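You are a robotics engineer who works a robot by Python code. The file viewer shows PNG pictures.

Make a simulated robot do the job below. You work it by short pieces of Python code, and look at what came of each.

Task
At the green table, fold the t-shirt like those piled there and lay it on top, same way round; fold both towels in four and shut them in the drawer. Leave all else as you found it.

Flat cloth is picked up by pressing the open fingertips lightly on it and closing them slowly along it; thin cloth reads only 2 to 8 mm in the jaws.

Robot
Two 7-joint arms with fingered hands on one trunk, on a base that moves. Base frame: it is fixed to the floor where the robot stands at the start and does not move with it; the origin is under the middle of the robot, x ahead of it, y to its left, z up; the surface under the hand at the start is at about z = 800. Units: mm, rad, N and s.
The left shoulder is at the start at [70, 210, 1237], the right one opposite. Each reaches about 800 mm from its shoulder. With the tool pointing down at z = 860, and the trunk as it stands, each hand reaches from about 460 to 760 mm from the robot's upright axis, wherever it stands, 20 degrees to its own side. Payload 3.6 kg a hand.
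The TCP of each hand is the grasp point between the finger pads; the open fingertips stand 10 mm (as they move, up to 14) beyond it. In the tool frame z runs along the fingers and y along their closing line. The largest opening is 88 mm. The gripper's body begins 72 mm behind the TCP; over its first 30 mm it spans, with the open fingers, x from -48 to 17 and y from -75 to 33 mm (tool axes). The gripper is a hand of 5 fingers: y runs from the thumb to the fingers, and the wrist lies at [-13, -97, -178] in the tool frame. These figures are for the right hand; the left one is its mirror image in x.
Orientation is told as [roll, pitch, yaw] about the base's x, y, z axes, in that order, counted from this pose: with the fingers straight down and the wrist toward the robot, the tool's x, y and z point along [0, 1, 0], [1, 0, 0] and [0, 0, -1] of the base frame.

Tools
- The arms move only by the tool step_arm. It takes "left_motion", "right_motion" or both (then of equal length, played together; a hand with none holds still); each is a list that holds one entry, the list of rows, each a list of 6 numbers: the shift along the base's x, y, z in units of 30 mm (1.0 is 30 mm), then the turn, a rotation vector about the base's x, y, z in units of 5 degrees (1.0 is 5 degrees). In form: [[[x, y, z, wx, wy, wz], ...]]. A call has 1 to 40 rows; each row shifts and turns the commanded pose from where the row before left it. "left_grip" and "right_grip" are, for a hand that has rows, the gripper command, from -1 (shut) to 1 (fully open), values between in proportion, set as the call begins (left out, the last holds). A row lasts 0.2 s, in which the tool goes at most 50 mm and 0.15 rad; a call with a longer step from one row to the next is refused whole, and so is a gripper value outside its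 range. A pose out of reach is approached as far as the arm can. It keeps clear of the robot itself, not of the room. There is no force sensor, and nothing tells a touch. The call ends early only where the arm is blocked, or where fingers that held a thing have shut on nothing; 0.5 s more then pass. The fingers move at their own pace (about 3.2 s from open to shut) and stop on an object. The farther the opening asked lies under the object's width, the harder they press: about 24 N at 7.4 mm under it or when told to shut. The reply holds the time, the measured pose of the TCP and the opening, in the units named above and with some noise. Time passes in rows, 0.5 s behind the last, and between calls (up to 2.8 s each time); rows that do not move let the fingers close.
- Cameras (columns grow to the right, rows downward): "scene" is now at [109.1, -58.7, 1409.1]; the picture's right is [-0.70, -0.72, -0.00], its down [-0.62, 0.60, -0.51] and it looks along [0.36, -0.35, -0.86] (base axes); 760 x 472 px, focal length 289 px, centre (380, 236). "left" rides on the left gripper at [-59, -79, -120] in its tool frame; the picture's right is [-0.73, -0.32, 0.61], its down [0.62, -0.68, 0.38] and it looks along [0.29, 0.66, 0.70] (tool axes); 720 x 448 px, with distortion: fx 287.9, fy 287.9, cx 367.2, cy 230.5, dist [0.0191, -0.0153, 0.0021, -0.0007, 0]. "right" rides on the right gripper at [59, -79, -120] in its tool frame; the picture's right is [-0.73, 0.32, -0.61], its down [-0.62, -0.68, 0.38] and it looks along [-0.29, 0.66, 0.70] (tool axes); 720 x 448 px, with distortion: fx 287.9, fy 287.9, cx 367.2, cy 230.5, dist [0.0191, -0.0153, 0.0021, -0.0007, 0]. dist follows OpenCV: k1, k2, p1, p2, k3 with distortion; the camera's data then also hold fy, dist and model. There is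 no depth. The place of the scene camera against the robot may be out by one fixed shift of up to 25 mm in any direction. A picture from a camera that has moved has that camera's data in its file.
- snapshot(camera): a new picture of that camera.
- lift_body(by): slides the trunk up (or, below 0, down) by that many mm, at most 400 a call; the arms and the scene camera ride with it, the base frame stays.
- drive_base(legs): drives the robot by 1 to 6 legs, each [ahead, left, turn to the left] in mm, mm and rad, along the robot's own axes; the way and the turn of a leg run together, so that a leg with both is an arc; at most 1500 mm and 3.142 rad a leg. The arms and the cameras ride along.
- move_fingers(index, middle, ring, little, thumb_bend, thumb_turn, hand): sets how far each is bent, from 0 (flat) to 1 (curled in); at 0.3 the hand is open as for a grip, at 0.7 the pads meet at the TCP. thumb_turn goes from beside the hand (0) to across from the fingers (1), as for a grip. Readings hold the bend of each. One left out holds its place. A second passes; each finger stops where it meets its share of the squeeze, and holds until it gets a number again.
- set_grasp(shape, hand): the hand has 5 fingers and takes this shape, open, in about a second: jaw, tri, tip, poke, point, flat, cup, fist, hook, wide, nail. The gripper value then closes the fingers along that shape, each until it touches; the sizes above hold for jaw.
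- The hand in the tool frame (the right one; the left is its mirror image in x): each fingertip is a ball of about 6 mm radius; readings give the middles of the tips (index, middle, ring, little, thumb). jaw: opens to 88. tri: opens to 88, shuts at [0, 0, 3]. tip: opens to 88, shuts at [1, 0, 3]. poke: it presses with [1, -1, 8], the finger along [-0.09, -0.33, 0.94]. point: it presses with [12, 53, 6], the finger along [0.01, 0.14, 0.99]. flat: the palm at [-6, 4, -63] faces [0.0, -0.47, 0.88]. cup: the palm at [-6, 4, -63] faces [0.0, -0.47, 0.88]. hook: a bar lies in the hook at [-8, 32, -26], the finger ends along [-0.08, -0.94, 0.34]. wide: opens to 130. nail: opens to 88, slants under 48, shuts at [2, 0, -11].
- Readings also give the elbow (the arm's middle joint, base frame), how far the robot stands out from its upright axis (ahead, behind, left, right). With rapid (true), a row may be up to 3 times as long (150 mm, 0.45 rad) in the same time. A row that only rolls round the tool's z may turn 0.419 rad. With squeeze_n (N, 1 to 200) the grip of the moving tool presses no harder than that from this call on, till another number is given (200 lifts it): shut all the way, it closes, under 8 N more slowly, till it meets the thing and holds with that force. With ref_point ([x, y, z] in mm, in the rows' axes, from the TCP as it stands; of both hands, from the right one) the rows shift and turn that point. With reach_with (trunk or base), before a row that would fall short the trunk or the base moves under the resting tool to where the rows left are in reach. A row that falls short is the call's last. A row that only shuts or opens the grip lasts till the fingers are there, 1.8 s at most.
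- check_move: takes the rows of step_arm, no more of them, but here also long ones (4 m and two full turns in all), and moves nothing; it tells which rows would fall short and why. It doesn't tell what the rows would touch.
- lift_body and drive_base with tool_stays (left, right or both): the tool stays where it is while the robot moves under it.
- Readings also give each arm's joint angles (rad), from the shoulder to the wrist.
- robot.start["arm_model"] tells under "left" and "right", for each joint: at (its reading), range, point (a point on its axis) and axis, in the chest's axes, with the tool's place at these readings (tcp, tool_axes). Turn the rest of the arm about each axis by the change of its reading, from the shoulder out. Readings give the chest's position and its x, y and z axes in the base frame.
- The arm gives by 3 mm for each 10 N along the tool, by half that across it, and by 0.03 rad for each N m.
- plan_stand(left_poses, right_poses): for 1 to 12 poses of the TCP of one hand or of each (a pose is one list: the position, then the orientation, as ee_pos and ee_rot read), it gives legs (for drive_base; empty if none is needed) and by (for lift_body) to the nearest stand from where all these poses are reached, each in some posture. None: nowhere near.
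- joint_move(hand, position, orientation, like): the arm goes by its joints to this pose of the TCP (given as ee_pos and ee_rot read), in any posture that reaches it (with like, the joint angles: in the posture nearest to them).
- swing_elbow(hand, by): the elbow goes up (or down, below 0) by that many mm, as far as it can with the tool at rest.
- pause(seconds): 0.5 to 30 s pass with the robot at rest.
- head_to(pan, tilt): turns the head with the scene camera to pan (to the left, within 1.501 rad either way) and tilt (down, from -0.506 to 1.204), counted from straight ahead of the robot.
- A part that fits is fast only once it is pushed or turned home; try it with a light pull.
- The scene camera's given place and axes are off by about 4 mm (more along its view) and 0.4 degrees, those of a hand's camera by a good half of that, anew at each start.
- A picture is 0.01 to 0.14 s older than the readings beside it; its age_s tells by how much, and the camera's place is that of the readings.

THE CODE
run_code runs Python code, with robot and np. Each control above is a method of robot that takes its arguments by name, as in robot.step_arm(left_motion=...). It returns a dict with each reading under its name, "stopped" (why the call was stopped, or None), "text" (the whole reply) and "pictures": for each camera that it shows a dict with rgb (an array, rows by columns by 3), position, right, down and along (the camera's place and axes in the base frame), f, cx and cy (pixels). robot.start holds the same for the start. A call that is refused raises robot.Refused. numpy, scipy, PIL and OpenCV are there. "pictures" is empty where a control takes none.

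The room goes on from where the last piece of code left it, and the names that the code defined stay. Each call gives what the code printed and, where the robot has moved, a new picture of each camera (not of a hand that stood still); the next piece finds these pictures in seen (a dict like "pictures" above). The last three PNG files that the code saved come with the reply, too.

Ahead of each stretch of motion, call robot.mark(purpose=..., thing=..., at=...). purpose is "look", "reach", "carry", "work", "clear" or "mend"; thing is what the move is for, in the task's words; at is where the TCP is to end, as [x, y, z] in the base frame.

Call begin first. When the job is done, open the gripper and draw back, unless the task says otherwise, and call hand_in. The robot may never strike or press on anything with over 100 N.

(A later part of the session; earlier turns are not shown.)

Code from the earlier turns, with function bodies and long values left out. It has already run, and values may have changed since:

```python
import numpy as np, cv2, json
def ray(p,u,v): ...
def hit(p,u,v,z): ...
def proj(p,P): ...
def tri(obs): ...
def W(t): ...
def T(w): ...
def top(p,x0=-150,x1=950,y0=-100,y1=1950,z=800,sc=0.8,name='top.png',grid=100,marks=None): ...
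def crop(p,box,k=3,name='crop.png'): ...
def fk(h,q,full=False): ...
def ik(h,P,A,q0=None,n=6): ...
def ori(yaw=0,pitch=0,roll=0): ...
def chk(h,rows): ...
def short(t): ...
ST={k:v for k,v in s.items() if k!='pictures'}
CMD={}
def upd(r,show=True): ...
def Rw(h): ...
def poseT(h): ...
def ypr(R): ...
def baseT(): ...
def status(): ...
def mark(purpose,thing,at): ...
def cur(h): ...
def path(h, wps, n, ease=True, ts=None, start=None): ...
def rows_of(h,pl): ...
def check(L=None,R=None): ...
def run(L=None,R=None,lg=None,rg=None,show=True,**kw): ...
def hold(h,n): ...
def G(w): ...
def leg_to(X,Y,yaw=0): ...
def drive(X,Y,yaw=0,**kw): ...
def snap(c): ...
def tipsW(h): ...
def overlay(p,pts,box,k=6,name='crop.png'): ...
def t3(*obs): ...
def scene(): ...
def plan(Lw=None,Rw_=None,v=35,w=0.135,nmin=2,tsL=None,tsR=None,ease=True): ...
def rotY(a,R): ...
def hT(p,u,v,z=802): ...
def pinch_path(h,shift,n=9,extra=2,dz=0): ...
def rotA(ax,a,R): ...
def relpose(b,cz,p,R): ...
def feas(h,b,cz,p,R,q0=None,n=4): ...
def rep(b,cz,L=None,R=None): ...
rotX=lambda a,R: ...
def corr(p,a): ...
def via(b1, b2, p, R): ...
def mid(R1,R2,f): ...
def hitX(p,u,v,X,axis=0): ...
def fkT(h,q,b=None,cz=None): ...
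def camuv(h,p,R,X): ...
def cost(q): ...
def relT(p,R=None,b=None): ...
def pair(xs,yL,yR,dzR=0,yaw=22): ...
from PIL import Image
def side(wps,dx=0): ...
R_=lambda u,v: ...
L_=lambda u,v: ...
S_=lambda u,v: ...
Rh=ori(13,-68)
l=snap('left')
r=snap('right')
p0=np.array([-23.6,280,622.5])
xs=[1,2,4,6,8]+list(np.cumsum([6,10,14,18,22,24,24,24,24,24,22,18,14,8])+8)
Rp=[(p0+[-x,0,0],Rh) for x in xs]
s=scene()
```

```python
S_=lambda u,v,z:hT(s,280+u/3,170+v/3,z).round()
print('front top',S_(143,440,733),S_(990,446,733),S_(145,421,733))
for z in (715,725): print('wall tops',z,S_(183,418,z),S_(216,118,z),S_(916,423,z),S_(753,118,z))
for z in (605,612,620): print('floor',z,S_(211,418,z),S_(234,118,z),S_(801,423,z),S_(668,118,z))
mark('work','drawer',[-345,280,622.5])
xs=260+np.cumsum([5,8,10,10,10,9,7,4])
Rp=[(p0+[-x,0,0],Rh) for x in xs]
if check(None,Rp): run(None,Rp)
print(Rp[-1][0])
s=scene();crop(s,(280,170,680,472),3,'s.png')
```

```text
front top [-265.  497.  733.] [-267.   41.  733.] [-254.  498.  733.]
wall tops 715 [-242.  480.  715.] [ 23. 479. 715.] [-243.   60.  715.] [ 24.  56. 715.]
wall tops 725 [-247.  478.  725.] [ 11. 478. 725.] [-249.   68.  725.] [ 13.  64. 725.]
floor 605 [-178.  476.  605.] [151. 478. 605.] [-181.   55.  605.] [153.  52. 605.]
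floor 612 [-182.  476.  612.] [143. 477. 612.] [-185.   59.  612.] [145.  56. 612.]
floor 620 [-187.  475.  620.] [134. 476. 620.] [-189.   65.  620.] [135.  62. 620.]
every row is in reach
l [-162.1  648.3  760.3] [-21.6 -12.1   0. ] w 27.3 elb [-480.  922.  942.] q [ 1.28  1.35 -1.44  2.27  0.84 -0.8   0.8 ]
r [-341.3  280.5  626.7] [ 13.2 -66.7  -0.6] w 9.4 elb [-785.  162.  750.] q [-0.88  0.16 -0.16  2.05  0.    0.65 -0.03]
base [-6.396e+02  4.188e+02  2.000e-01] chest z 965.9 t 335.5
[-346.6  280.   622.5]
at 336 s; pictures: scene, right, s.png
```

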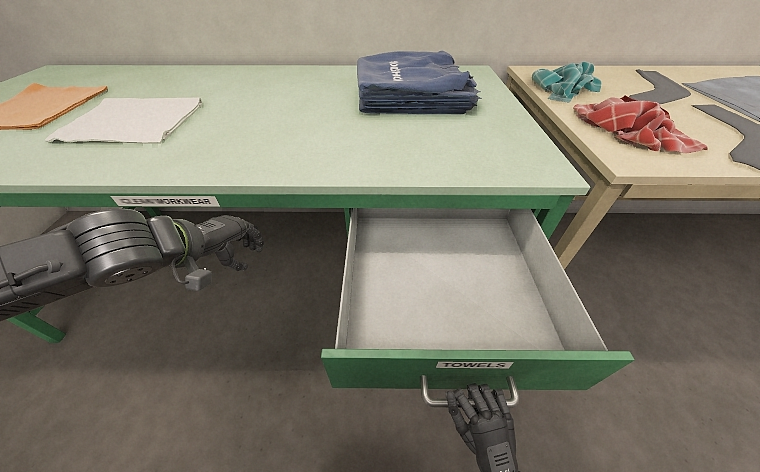

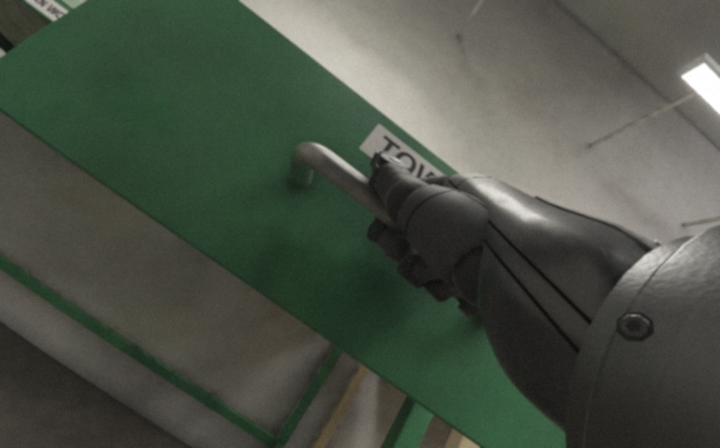

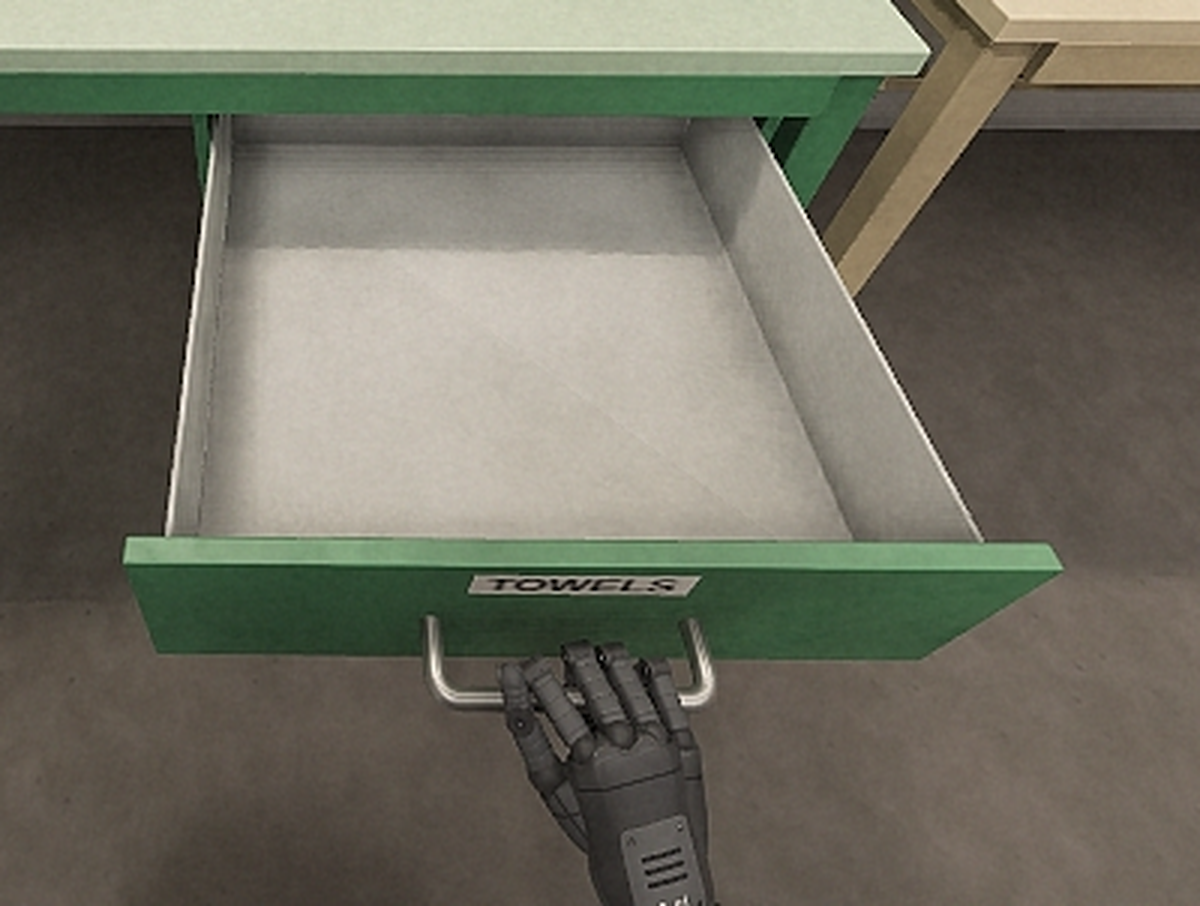

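```python
print('back',S_(233,146,612),S_(681,147,612),'front',S_(126,538,733),S_(1046,543,733),S_(124,562,733))
mark('clear','drawer',[-370,280,680])
pa=np.array([-343.5,280,623.5])
Rp=[(cur('right')[0]*(1-f)+pa*f,Rh) for f in (0.5,1,1,1,1,1)]
run(None,Rp,rg=1)
print(T(tipsW('right')).round(1))
r=snap('right');s=scene();crop(s,(400,340,560,460),5,'s.png')
```

```text
back [102. 476. 612.] [103.  57. 612.] front [-319.  499.  733.] [-320.   43.  733.] [-331.  498.  733.]
l [-162.7  648.   761. ] [-21.6 -12.1   0. ] w 27.3 elb [-480.  922.  941.] q [ 1.28  1.35 -1.44  2.27  0.85 -0.8   0.8 ]
r [-343.3  280.8  624. ] [ 13.  -67.9  -0.1] w 39.8 elb [-780.  152.  747.] q [-0.86  0.2  -0.19  2.03  0.07  0.69 -0.08]
base [-6.397e+02  4.187e+02  2.000e-01] chest z 965.4 t 337.1
[[-348.3  286.7  654.4]
 [-338.3  273.9  654.3]
 [-340.1  258.5  652.7]
 [-350.7  238.   650.2]
 [-369.8  316.9  675.2]]
at 337 s; pictures: scene, right, s.png
```

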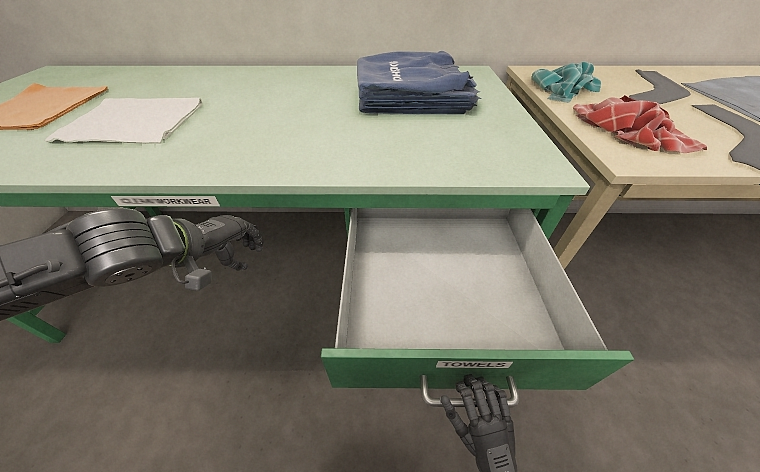

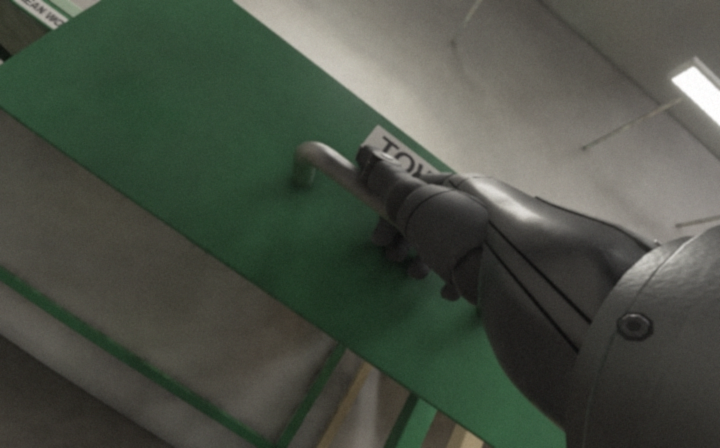

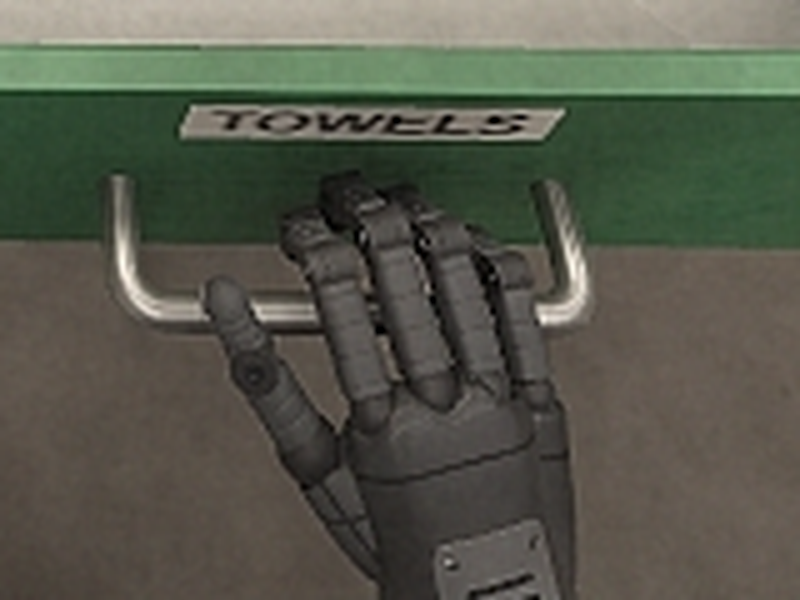

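```python
mark('clear','drawer',[-343,280,904])
upd(robot.lift_body(by=280));CMD.clear()
upd(robot.set_grasp(shape='jaw',hand='right'),False)
s=scene()
B=(-160,1455,0)
pL,RL=via(baseT(),B,[388,1555,930],ori(-10));pR,RR=via(baseT(),B,[388,1352,930],ori(10))
print(pL,pR)
Lp,Rp=plan([(pL,RL)],[(pR,RR)],v=40);print(len(Lp));check(Lp,Rp)
rep(B,1246,L=([388,1548,815],ori(-8)),R=([388,1359,815],ori(8)))
```

```text
l [-162.3  648.1 1039.8] [-21.6 -12.1   0. ] w 27.3 elb [-479.  921. 1221.] q [ 1.27  1.35 -1.44  2.27  0.84 -0.8   0.8 ]
r [-342.4  281.3  903. ] [ 13.  -67.9  -0.1] w 39.8 elb [-780.  152. 1027.] q [-0.86  0.2  -0.19  2.02  0.07  0.69 -0.09]
base [-6.397e+02  4.187e+02  2.000e-01] chest z 1245.7 t 341.1
[-92.09775311 520.96405228 930.        ] [-91.27319586 317.96572691 930.        ]
12
every row is in reach
l [ 388 1548  815] err 0 d 470 elbz 1036 [ 0.69  0.49 -1.14  1.54  0.32 -1.05  0.92]
r [ 388 1359  815] err 0 d 469 elbz 1022 [ 0.61  0.47 -1.01  1.55  0.29 -1.07  0.82]
at 342 s; pictures: scene, right, left
```

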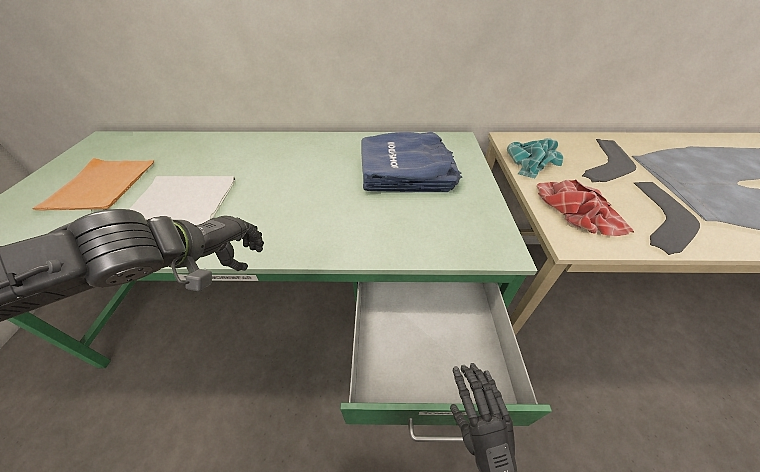

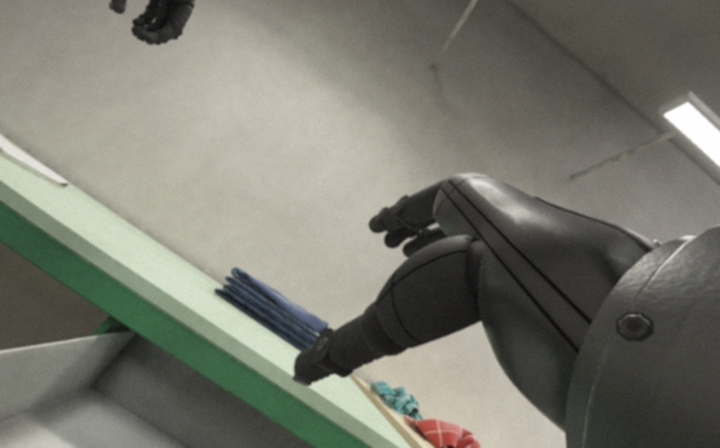

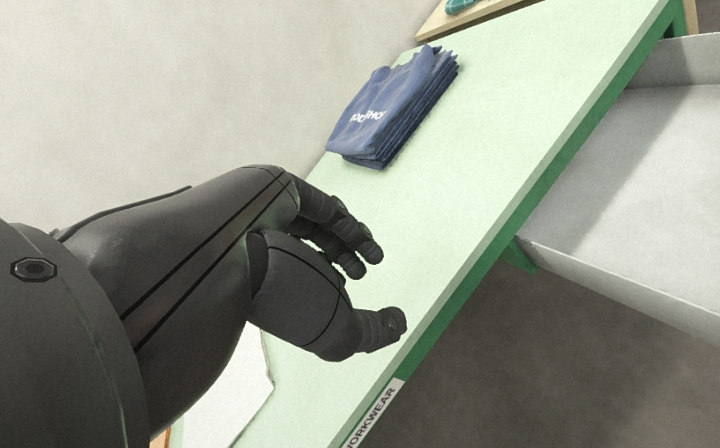

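```python
mark('reach','orange towel',[388,1352,930])
run(Lp,Rp,G(64),G(64),show=False)
drive(*B)
upd(robot.head_to(pan=0,tilt=1.0),False)
s=scene();l=snap('left');r=snap('right')
a=top(s,180,600,1270,1650,z=810,sc=1.6,grid=50,name=None);b_=top(l,180,600,1270,1650,z=810,sc=1.6,grid=50,name=None);c=top(r,180,600,1270,1650,z=810,sc=1.6,grid=50,name=None)
Image.fromarray(np.hstack([b_,a,c])).save('top.png')
```

```text
l [ 386.3 1558.5  930.2] [-9.6  0.1 -0.1] w 62.8 elb [ 141. 1835. 1150.] q [ 1.18  0.68 -1.5   1.81  0.65 -1.13  1.12]
r [ 386.7 1354.1  929.5] [10.5 -0.1 -0.1] w 64.0 elb [  89. 1126. 1025.] q [ 0.61  0.45 -0.74  1.82  0.38 -1.4   0.62]
base [-1.6180e+02  1.4508e+03  6.0000e-01] chest z 1246.3 t 351.6
at 353 s; pictures: scene, right, left, top.png
```

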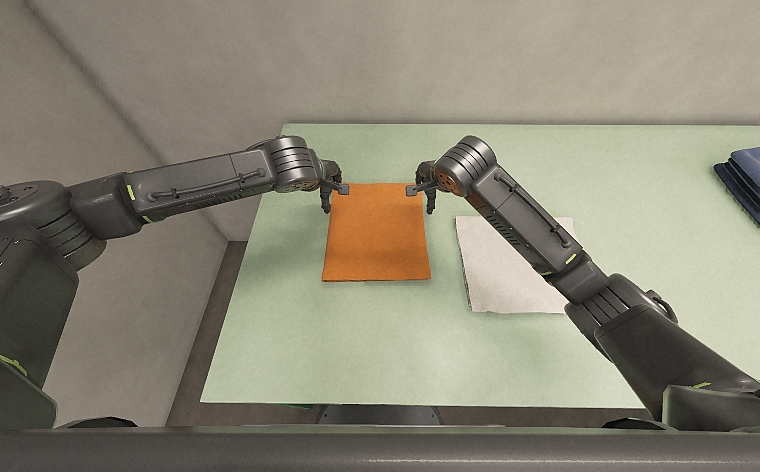

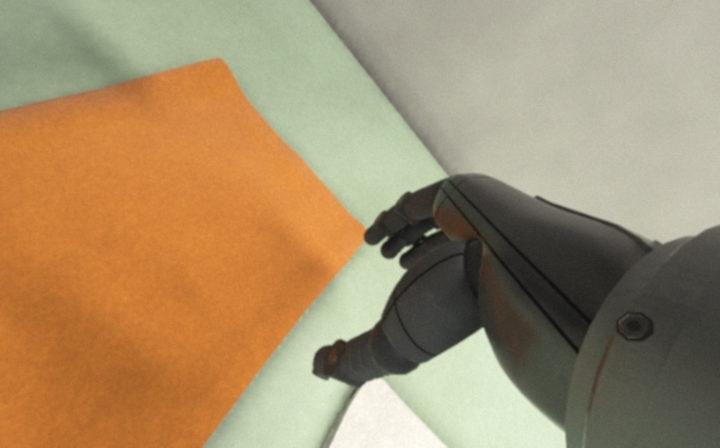

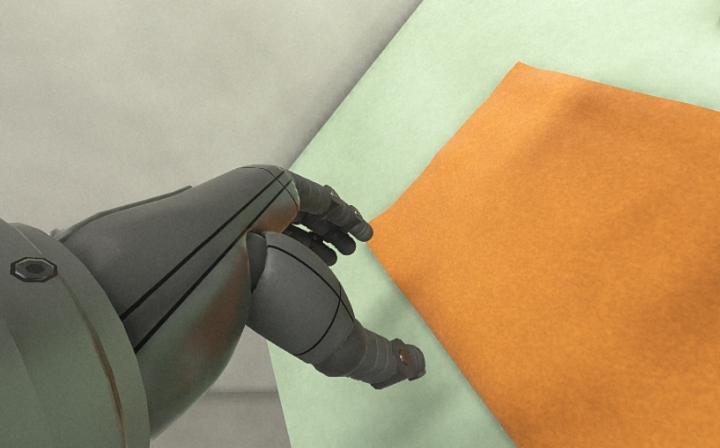

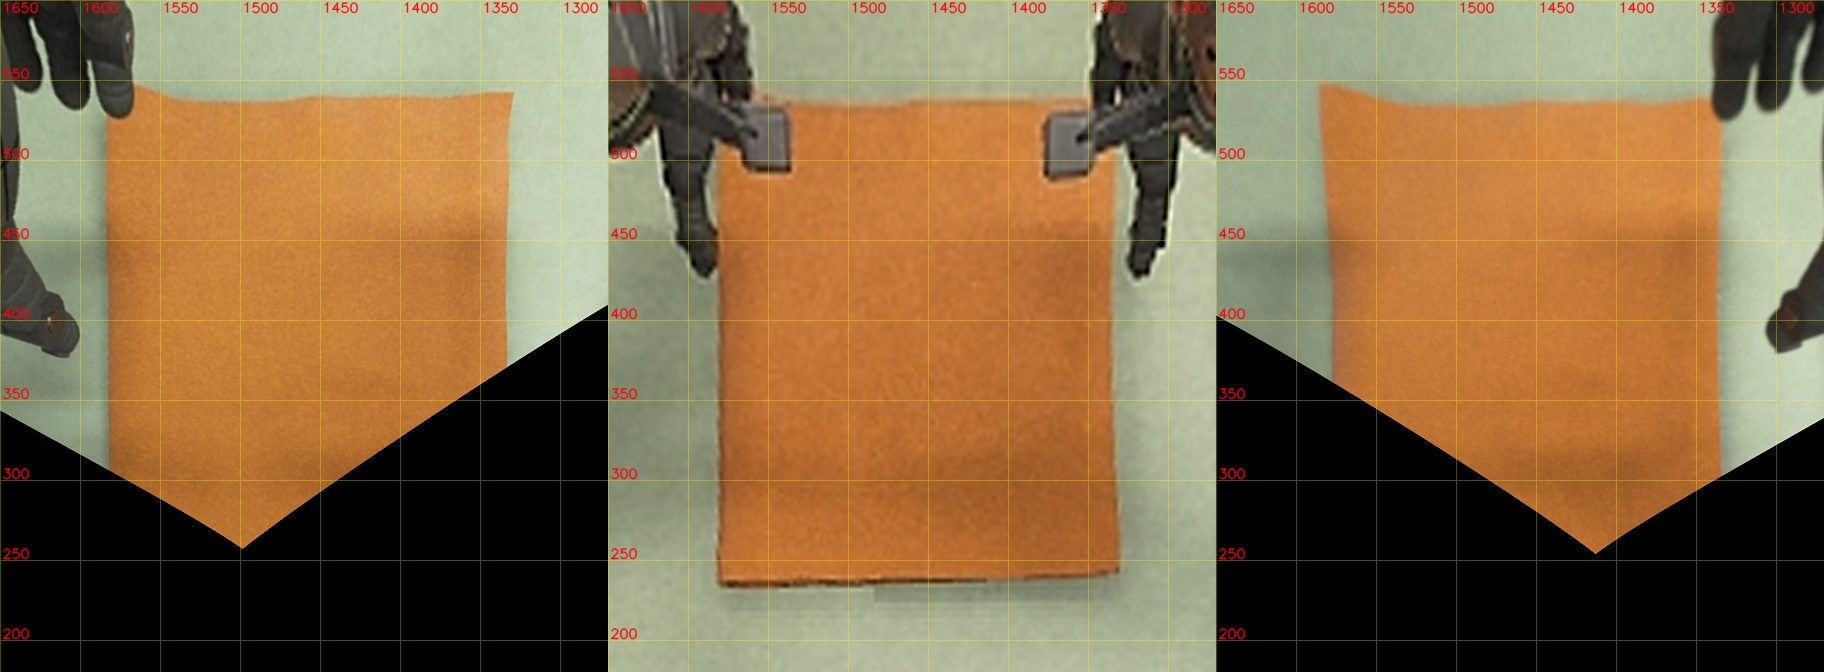

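```python
mark('reach','orange towel',[386.5,1359,814])
Lw=[([383,1553,845],ori(-4)),([382.5,1552,814],ori(-4))];Rw_=[([386.5,1359,845],ori(5)),([386.5,1359,814],ori(5))]
Lp,Rp=plan(Lw,Rw_,v=25,tsL=[0.55,1],tsR=[0.55,1],nmin=8)
if check(Lp,Rp): run(Lp,Rp)
print(T(tipsW('left')).round(1),T(tipsW('right')).round(1))
```

```text
every row is in reach
l [ 382.4 1551.7  815.6] [-4.2 -0.1 -0.1] w 62.8 elb [ 132. 1801. 1092.] q [ 0.98  0.56 -1.56  1.57  0.4  -1.    1.29]
r [ 386.  1359.3  816. ] [ 5.2  0.1 -0.1] w 64.0 elb [  69. 1145. 1002.] q [ 0.52  0.39 -0.86  1.56  0.2  -1.14  0.77]
base [-1.6210e+02  1.4504e+03  6.0000e-01] chest z 1246.2 t 354.8
[[ 420.3 1543.6  812.4]
 [ 420.8 1557.9  813.3]
 [ 422.1 1571.   814.6]
 [ 421.3 1584.5  826.9]
 [ 343.4 1555.7  815. ]] [[ 423.7 1367.2  813.3]
 [ 423.9 1353.2  813.2]
 [ 425.7 1340.2  815.9]
 [ 428.5 1326.6  827.9]
 [ 347.2 1355.3  812.9]]
at 355 s; pictures: scene, right, left
```

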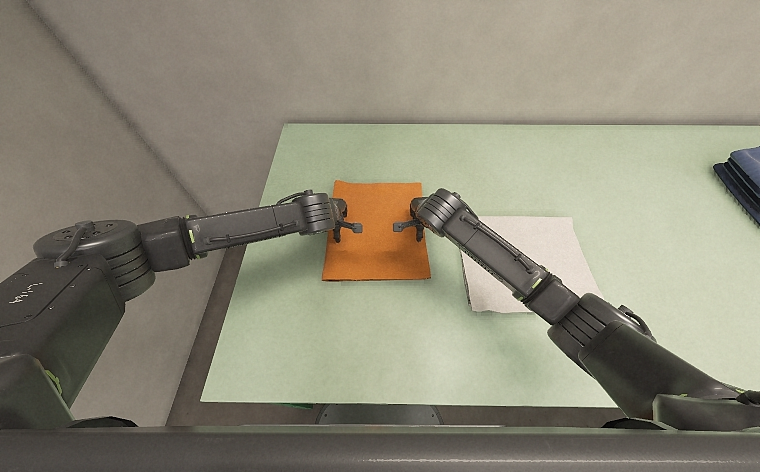

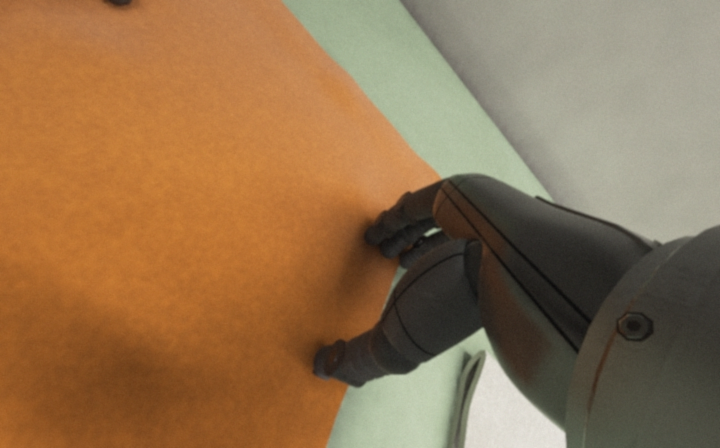

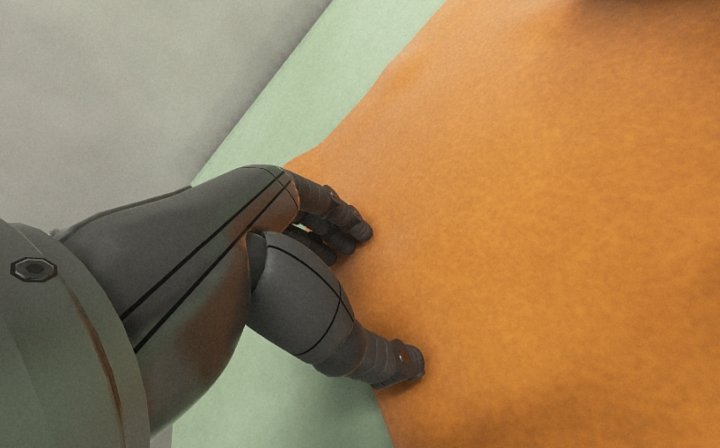

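```python
mark('work','orange towel',[386.5,1359,813])
def pp(h,dz=-2,n=13):
    p,R=cur(h);return [(p+[0,0,dz*min(1,(i+1)/2)],R) for i in range(n)]
run(pp('left'),pp('right'),-1,-1)
print(T(tipsW('left')).round(1),T(tipsW('right')).round(1))
s=scene();l=snap('left');r=snap('right')
top(s,180,600,1270,1650,z=810,sc=2,grid=50);crop(r,(220,150,520,420),3,'r.png');crop(l,(220,150,520,420),3,'l.png')
```

```text
l [ 382.2 1550.9  815.9] [-4.3 -0.1 -0.2] w 3.1 elb [ 132. 1801. 1092.] q [ 0.98  0.56 -1.56  1.57  0.4  -1.    1.28]
r [ 386.2 1359.6  815.7] [5.2 0.1 0. ] w 7.4 elb [  70. 1146. 1002.] q [ 0.52  0.39 -0.86  1.55  0.2  -1.14  0.77]
base [-1.6200e+02  1.4505e+03  6.0000e-01] chest z 1246.1 t 358.0
[[ 383.8 1545.2  812.3]
 [ 388.7 1560.7  811.5]
 [ 382.6 1574.2  816.3]
 [ 384.5 1585.8  825.5]
 [ 361.1 1551.9  812.7]] [[ 388.5 1364.7  812.8]
 [ 392.8 1351.2  812. ]
 [ 387.  1337.1  814.9]
 [ 389.5 1324.4  826. ]
 [ 365.5 1357.9  812.4]]
at 358 s; pictures: scene, right, left, top.png, r.png, l.png
```

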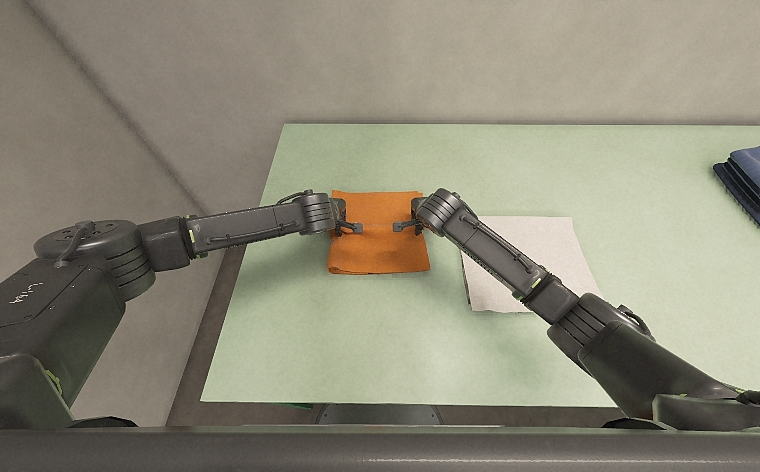

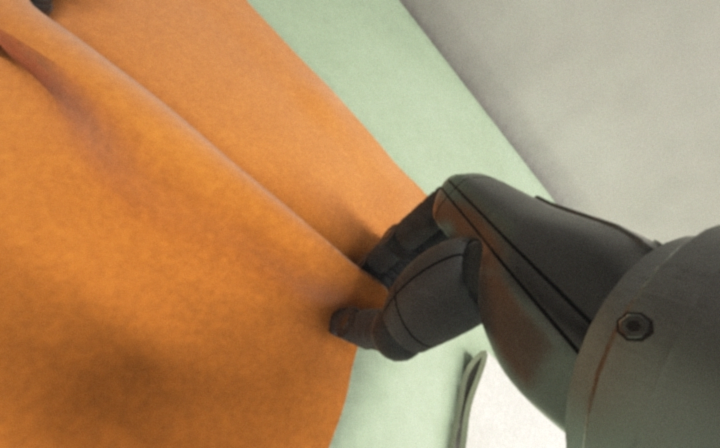

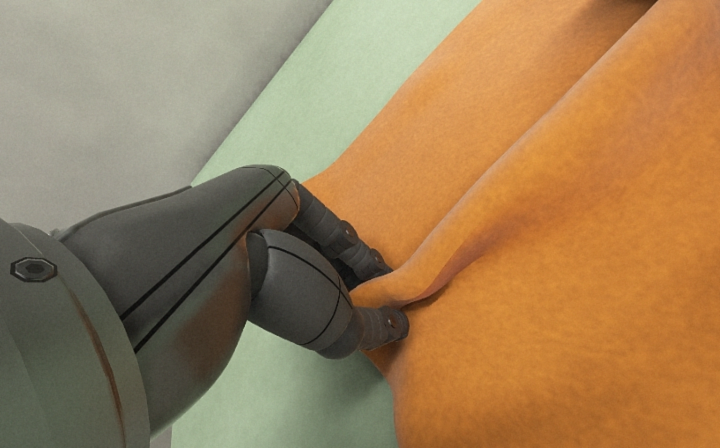

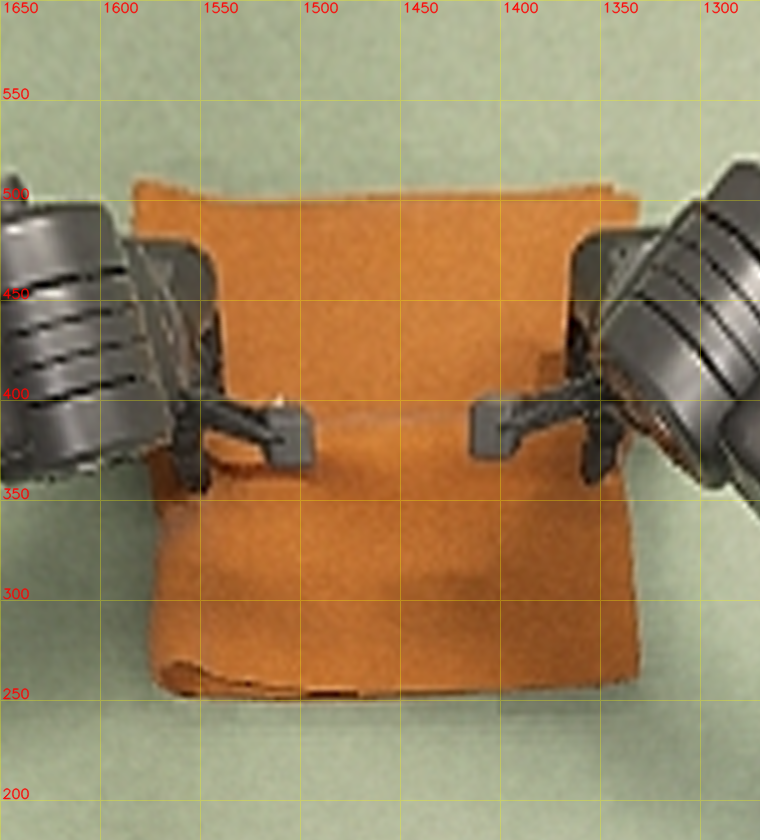

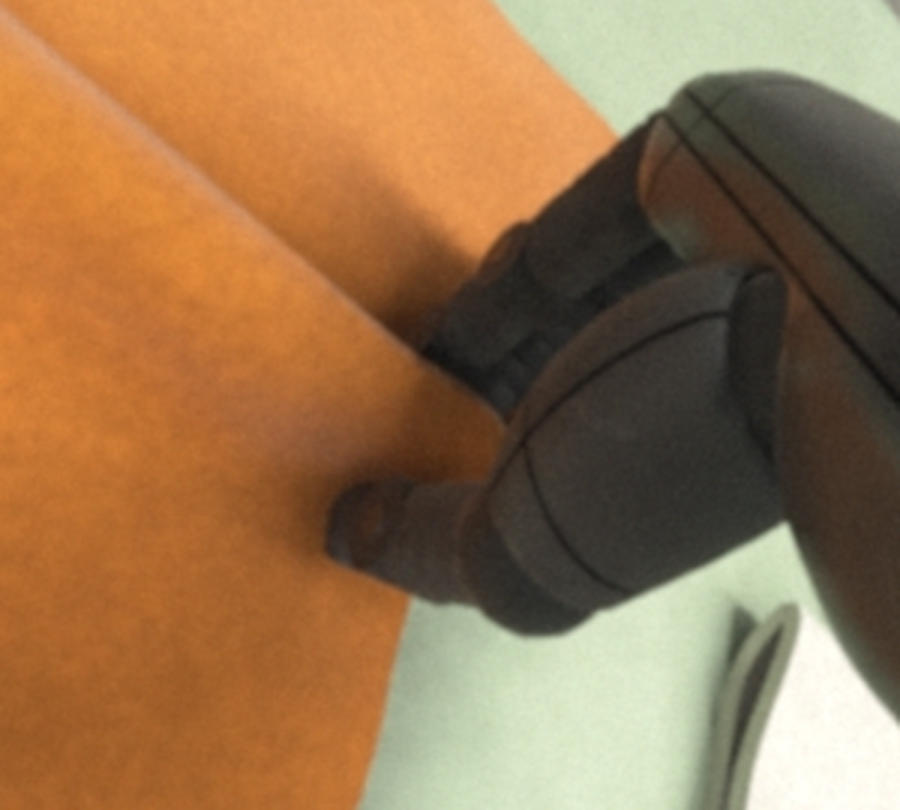

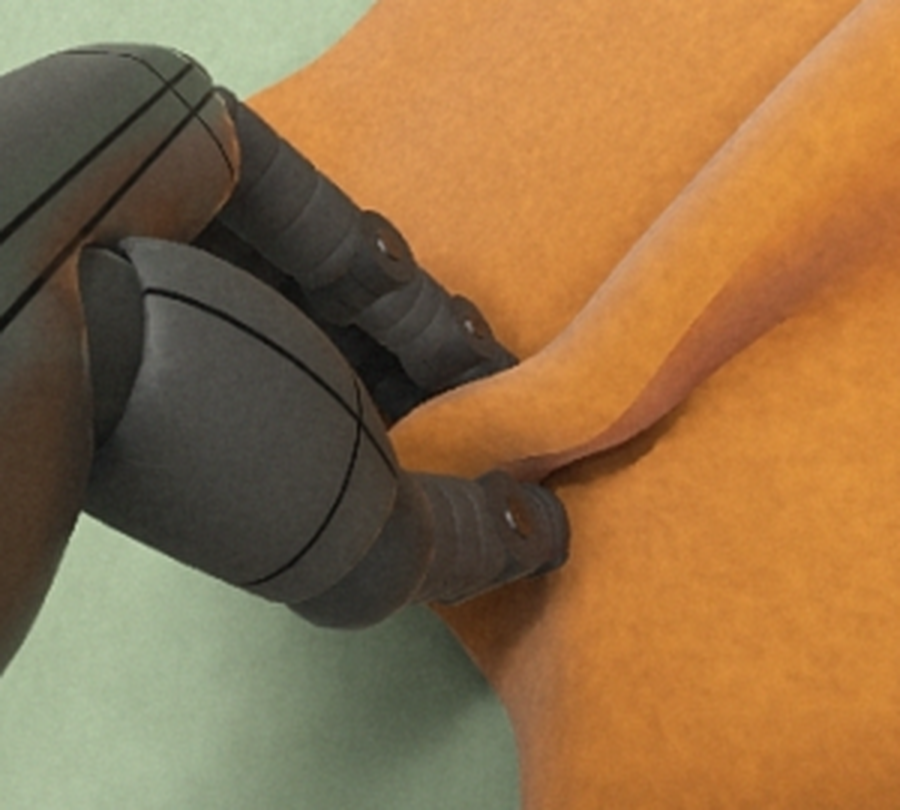

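```python
mark('work','orange towel',[380,1359,865])
dz=[0,1,2,3,4,6,10,17,26,36,44,50]
Lp=[(cur('left')[0]+[0,0,d],cur('left')[1]) for d in dz];Rp=[(cur('right')[0]+[0,0,d],cur('right')[1]) for d in dz]
run(Lp,Rp)
print(T(tipsW('left')).round(1),T(tipsW('right')).round(1))
s=scene();l=snap('left');r=snap('right')
crop(s,(300,160,460,300),6,'s.png');crop(r,(220,150,520,448),3,'r.png');crop(l,(220,150,520,448),3,'l.png')
```

```text
l [ 382.  1551.5  862.4] [-4.2  0.  -0.1] w 0.0 elb [ 135. 1814. 1110.] q [ 1.03  0.61 -1.52  1.69  0.48 -1.1   1.25]
r [ 386.3 1359.5  862.1] [ 5.2  0.2 -0.1] w 0.0 elb [  77. 1139. 1010.] q [ 0.55  0.42 -0.83  1.68  0.25 -1.27  0.76]
base [-1.6210e+02  1.4504e+03  6.0000e-01] chest z 1246.0 t 361.0
[[ 383.6 1545.7  858.8]
 [ 384.1 1558.2  859.6]
 [ 382.3 1574.7  862.9]
 [ 384.2 1586.3  872. ]
 [ 367.3 1549.9  859.9]] [[ 388.5 1364.9  857.9]
 [ 387.3 1349.   860.2]
 [ 387.2 1337.   861.3]
 [ 389.7 1324.3  872.5]
 [ 371.8 1362.2  859.8]]
at 361 s; pictures: scene, right, left, s.png, r.png, l.png
```

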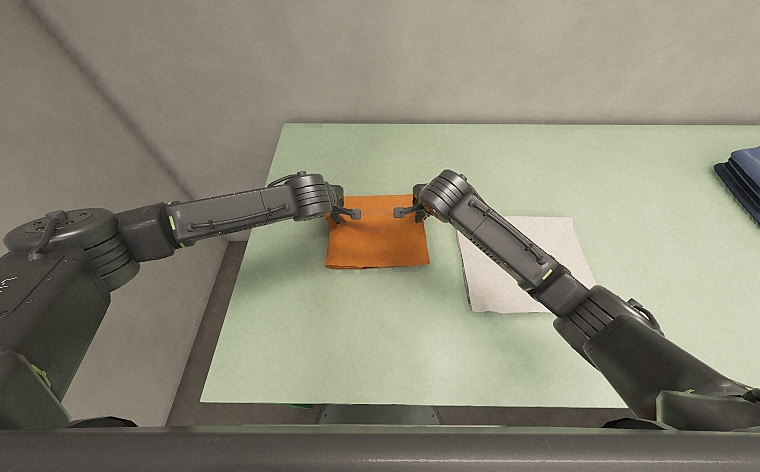

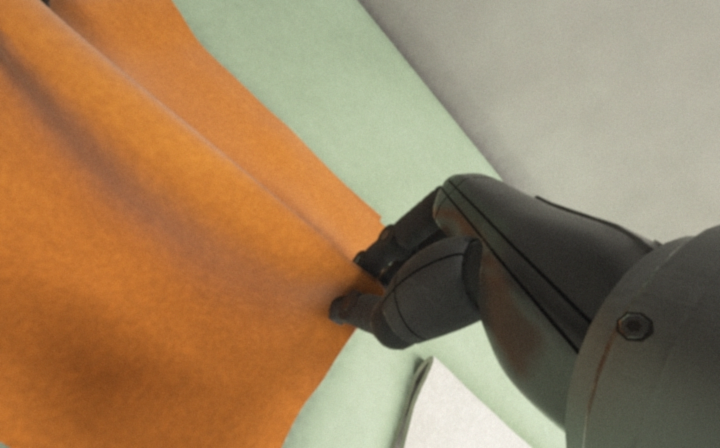

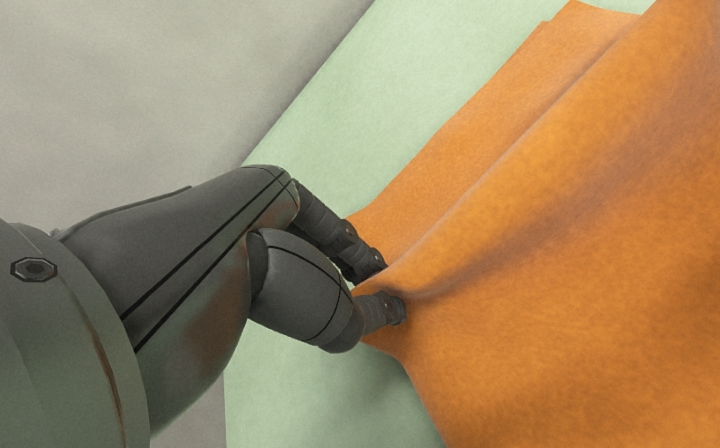

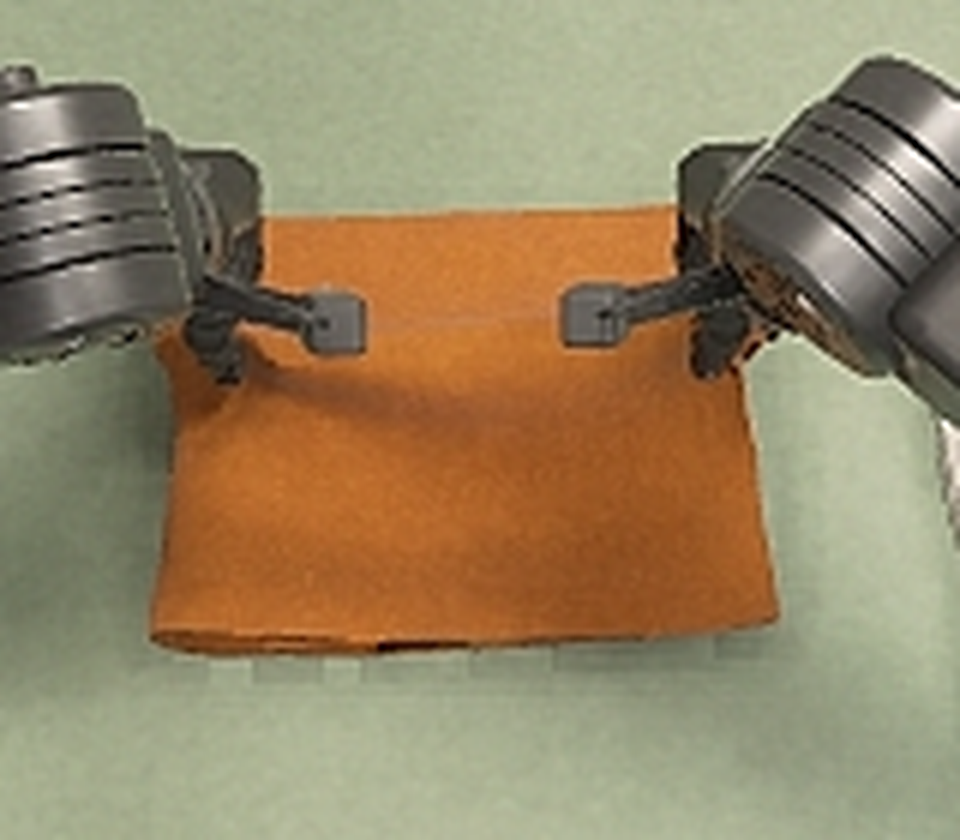

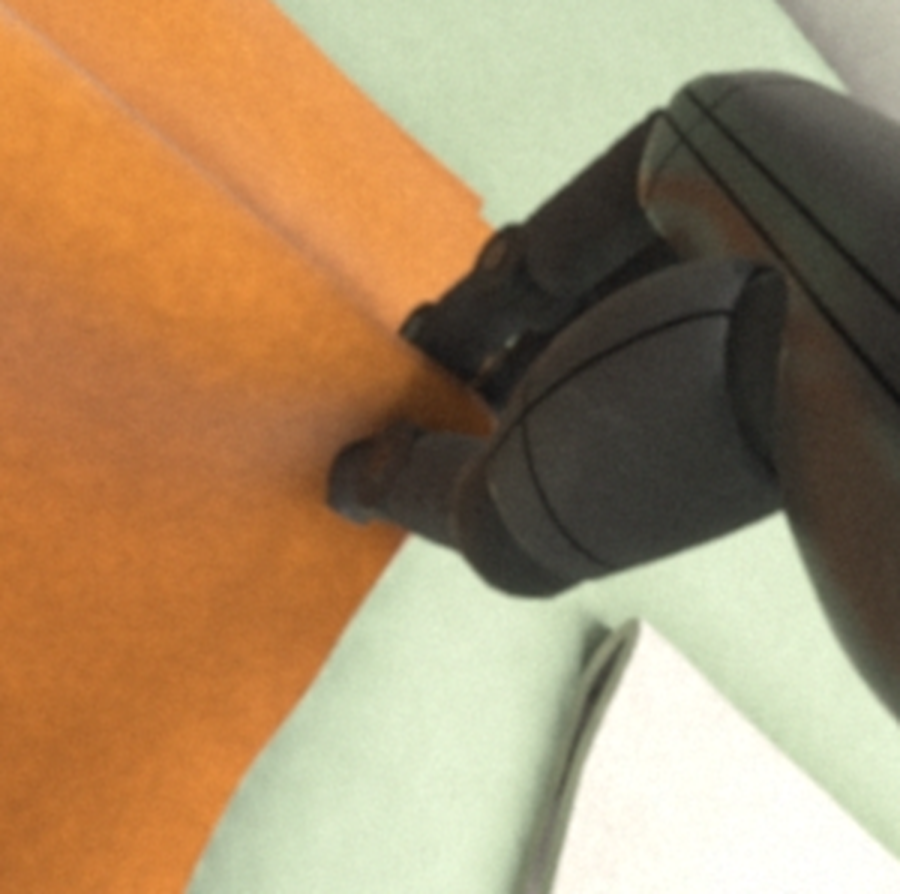

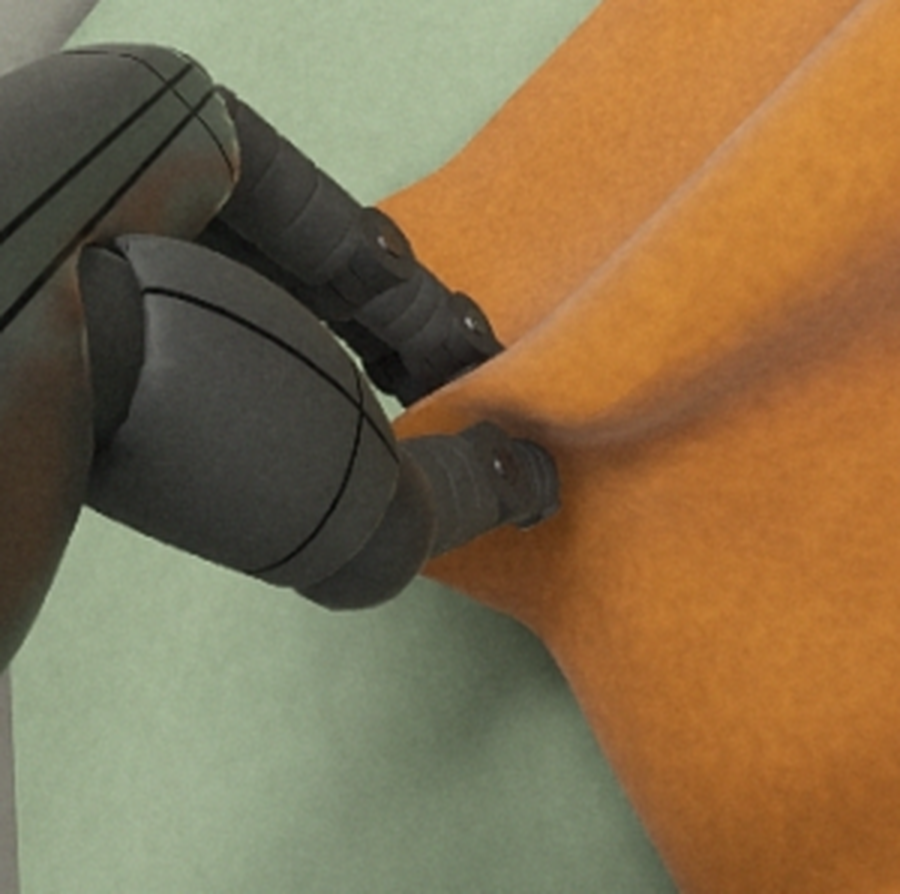

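```python
mark('work','orange towel',[380,1359,990])
Lp,Rp=plan([([378,1553,990],ori(-4))],[([380,1358,990],ori(5))],v=18)
if check(Lp,Rp): run(Lp,Rp)
s=scene();l=snap('left');r=snap('right')
crop(s,(300,130,460,270),6,'s.png')
```

```text
every row is in reach
l [ 377.9 1553.   990.3] [-4.3  0.  -0.1] w 0.0 elb [ 152. 1836. 1188.] q [ 1.34  0.69 -1.53  1.92  0.75 -1.28  1.25]
r [ 379.6 1358.2  990.1] [ 5.2  0.2 -0.1] w 0.0 elb [ 146. 1080. 1135.] q [ 1.09  0.65 -1.24  1.91  0.65 -1.42  1.09]
base [-1.6210e+02  1.4504e+03  6.0000e-01] chest z 1246.5 t 363.5
at 364 s; pictures: scene, right, left, s.png
```

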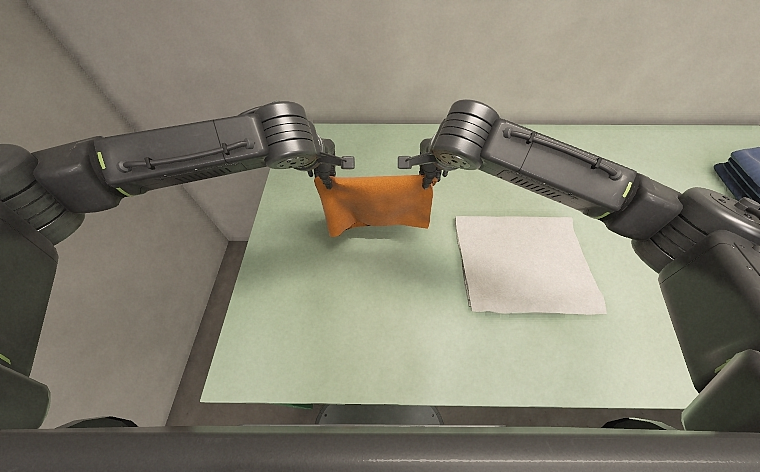

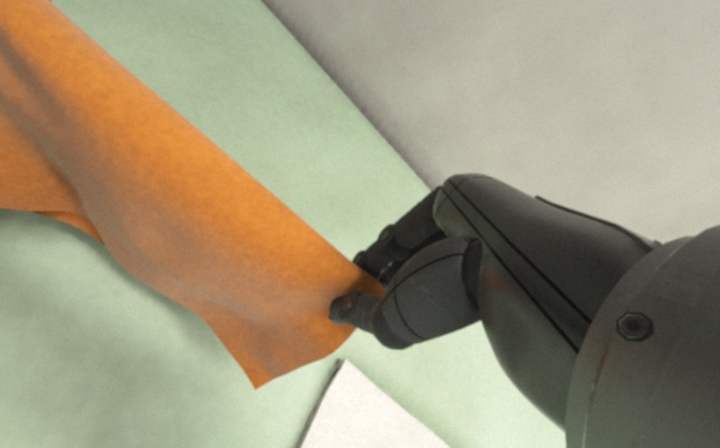

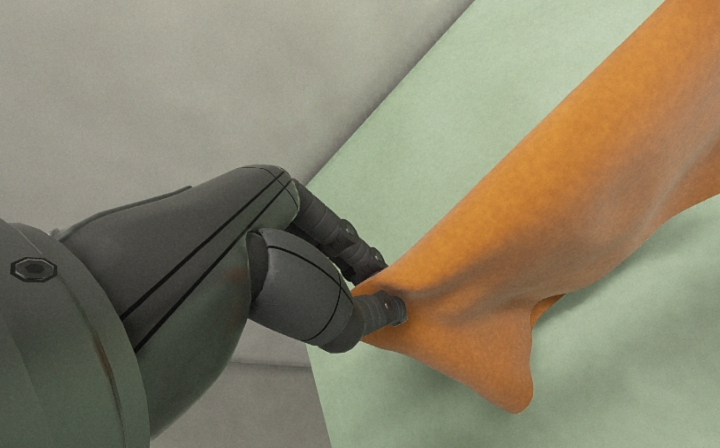

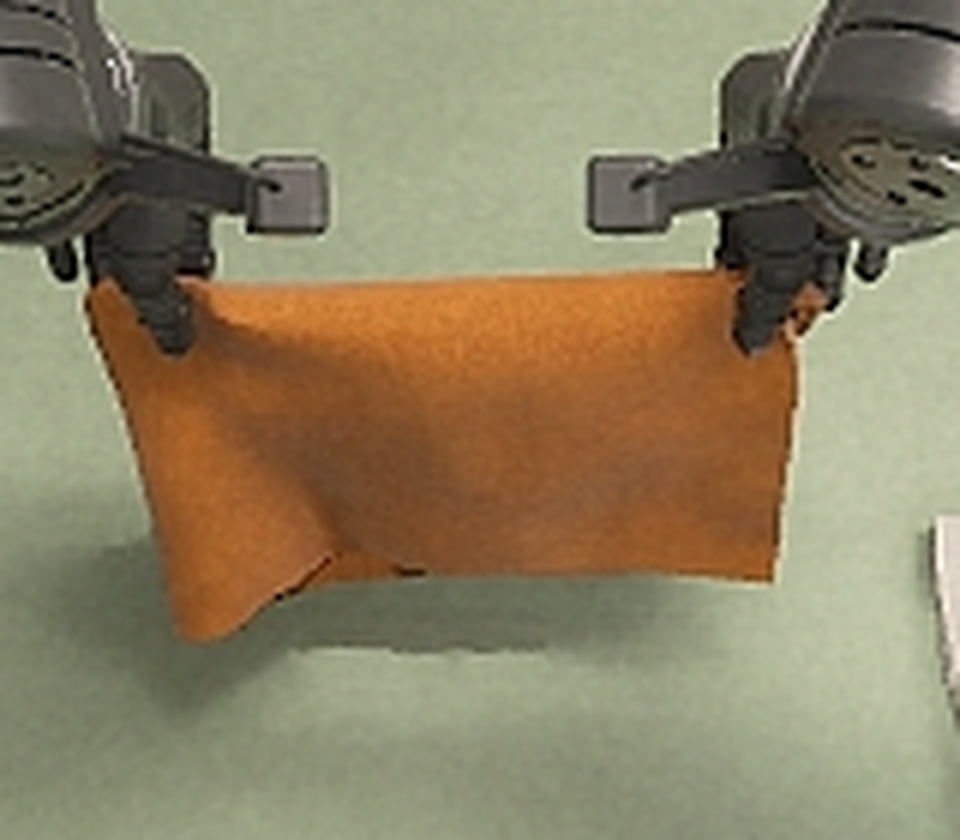

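```python
mark('carry','orange towel',[-139,168,860])
drive(-690,266,0)
upd(robot.lift_body(by=-120));CMD.clear()
s=scene();l=snap('left');r=snap('right')
crop(s,(230,120,530,400),4,'s.png')
```

```text
l [-153.7  355.4  990.2] [-5.1  0.  -0.1] w 0.0 elb [-376.  641. 1188.] q [ 1.34  0.69 -1.53  1.91  0.75 -1.28  1.25]
r [-154.8  160.8  990. ] [ 4.4  0.2 -0.1] w 0.0 elb [-393. -114. 1136.] q [ 1.1   0.65 -1.24  1.91  0.66 -1.42  1.09]
base [-6.936e+02  2.613e+02 -5.000e-01] chest z 1246.5 t 370.3
l [-154.1  354.6  871.2] [-5.1  0.   0. ] w 0.0 elb [-375.  640. 1068.] q [ 1.34  0.69 -1.53  1.91  0.76 -1.29  1.25]
r [-155.2  161.   871.3] [ 4.4  0.1 -0.1] w 0.0 elb [-392. -114. 1016.] q [ 1.1   0.65 -1.24  1.91  0.66 -1.42  1.09]
base [-6.936e+02  2.613e+02 -5.000e-01] chest z 1125.5 t 372.5
at 373 s; pictures: scene, right, left, s.png
```

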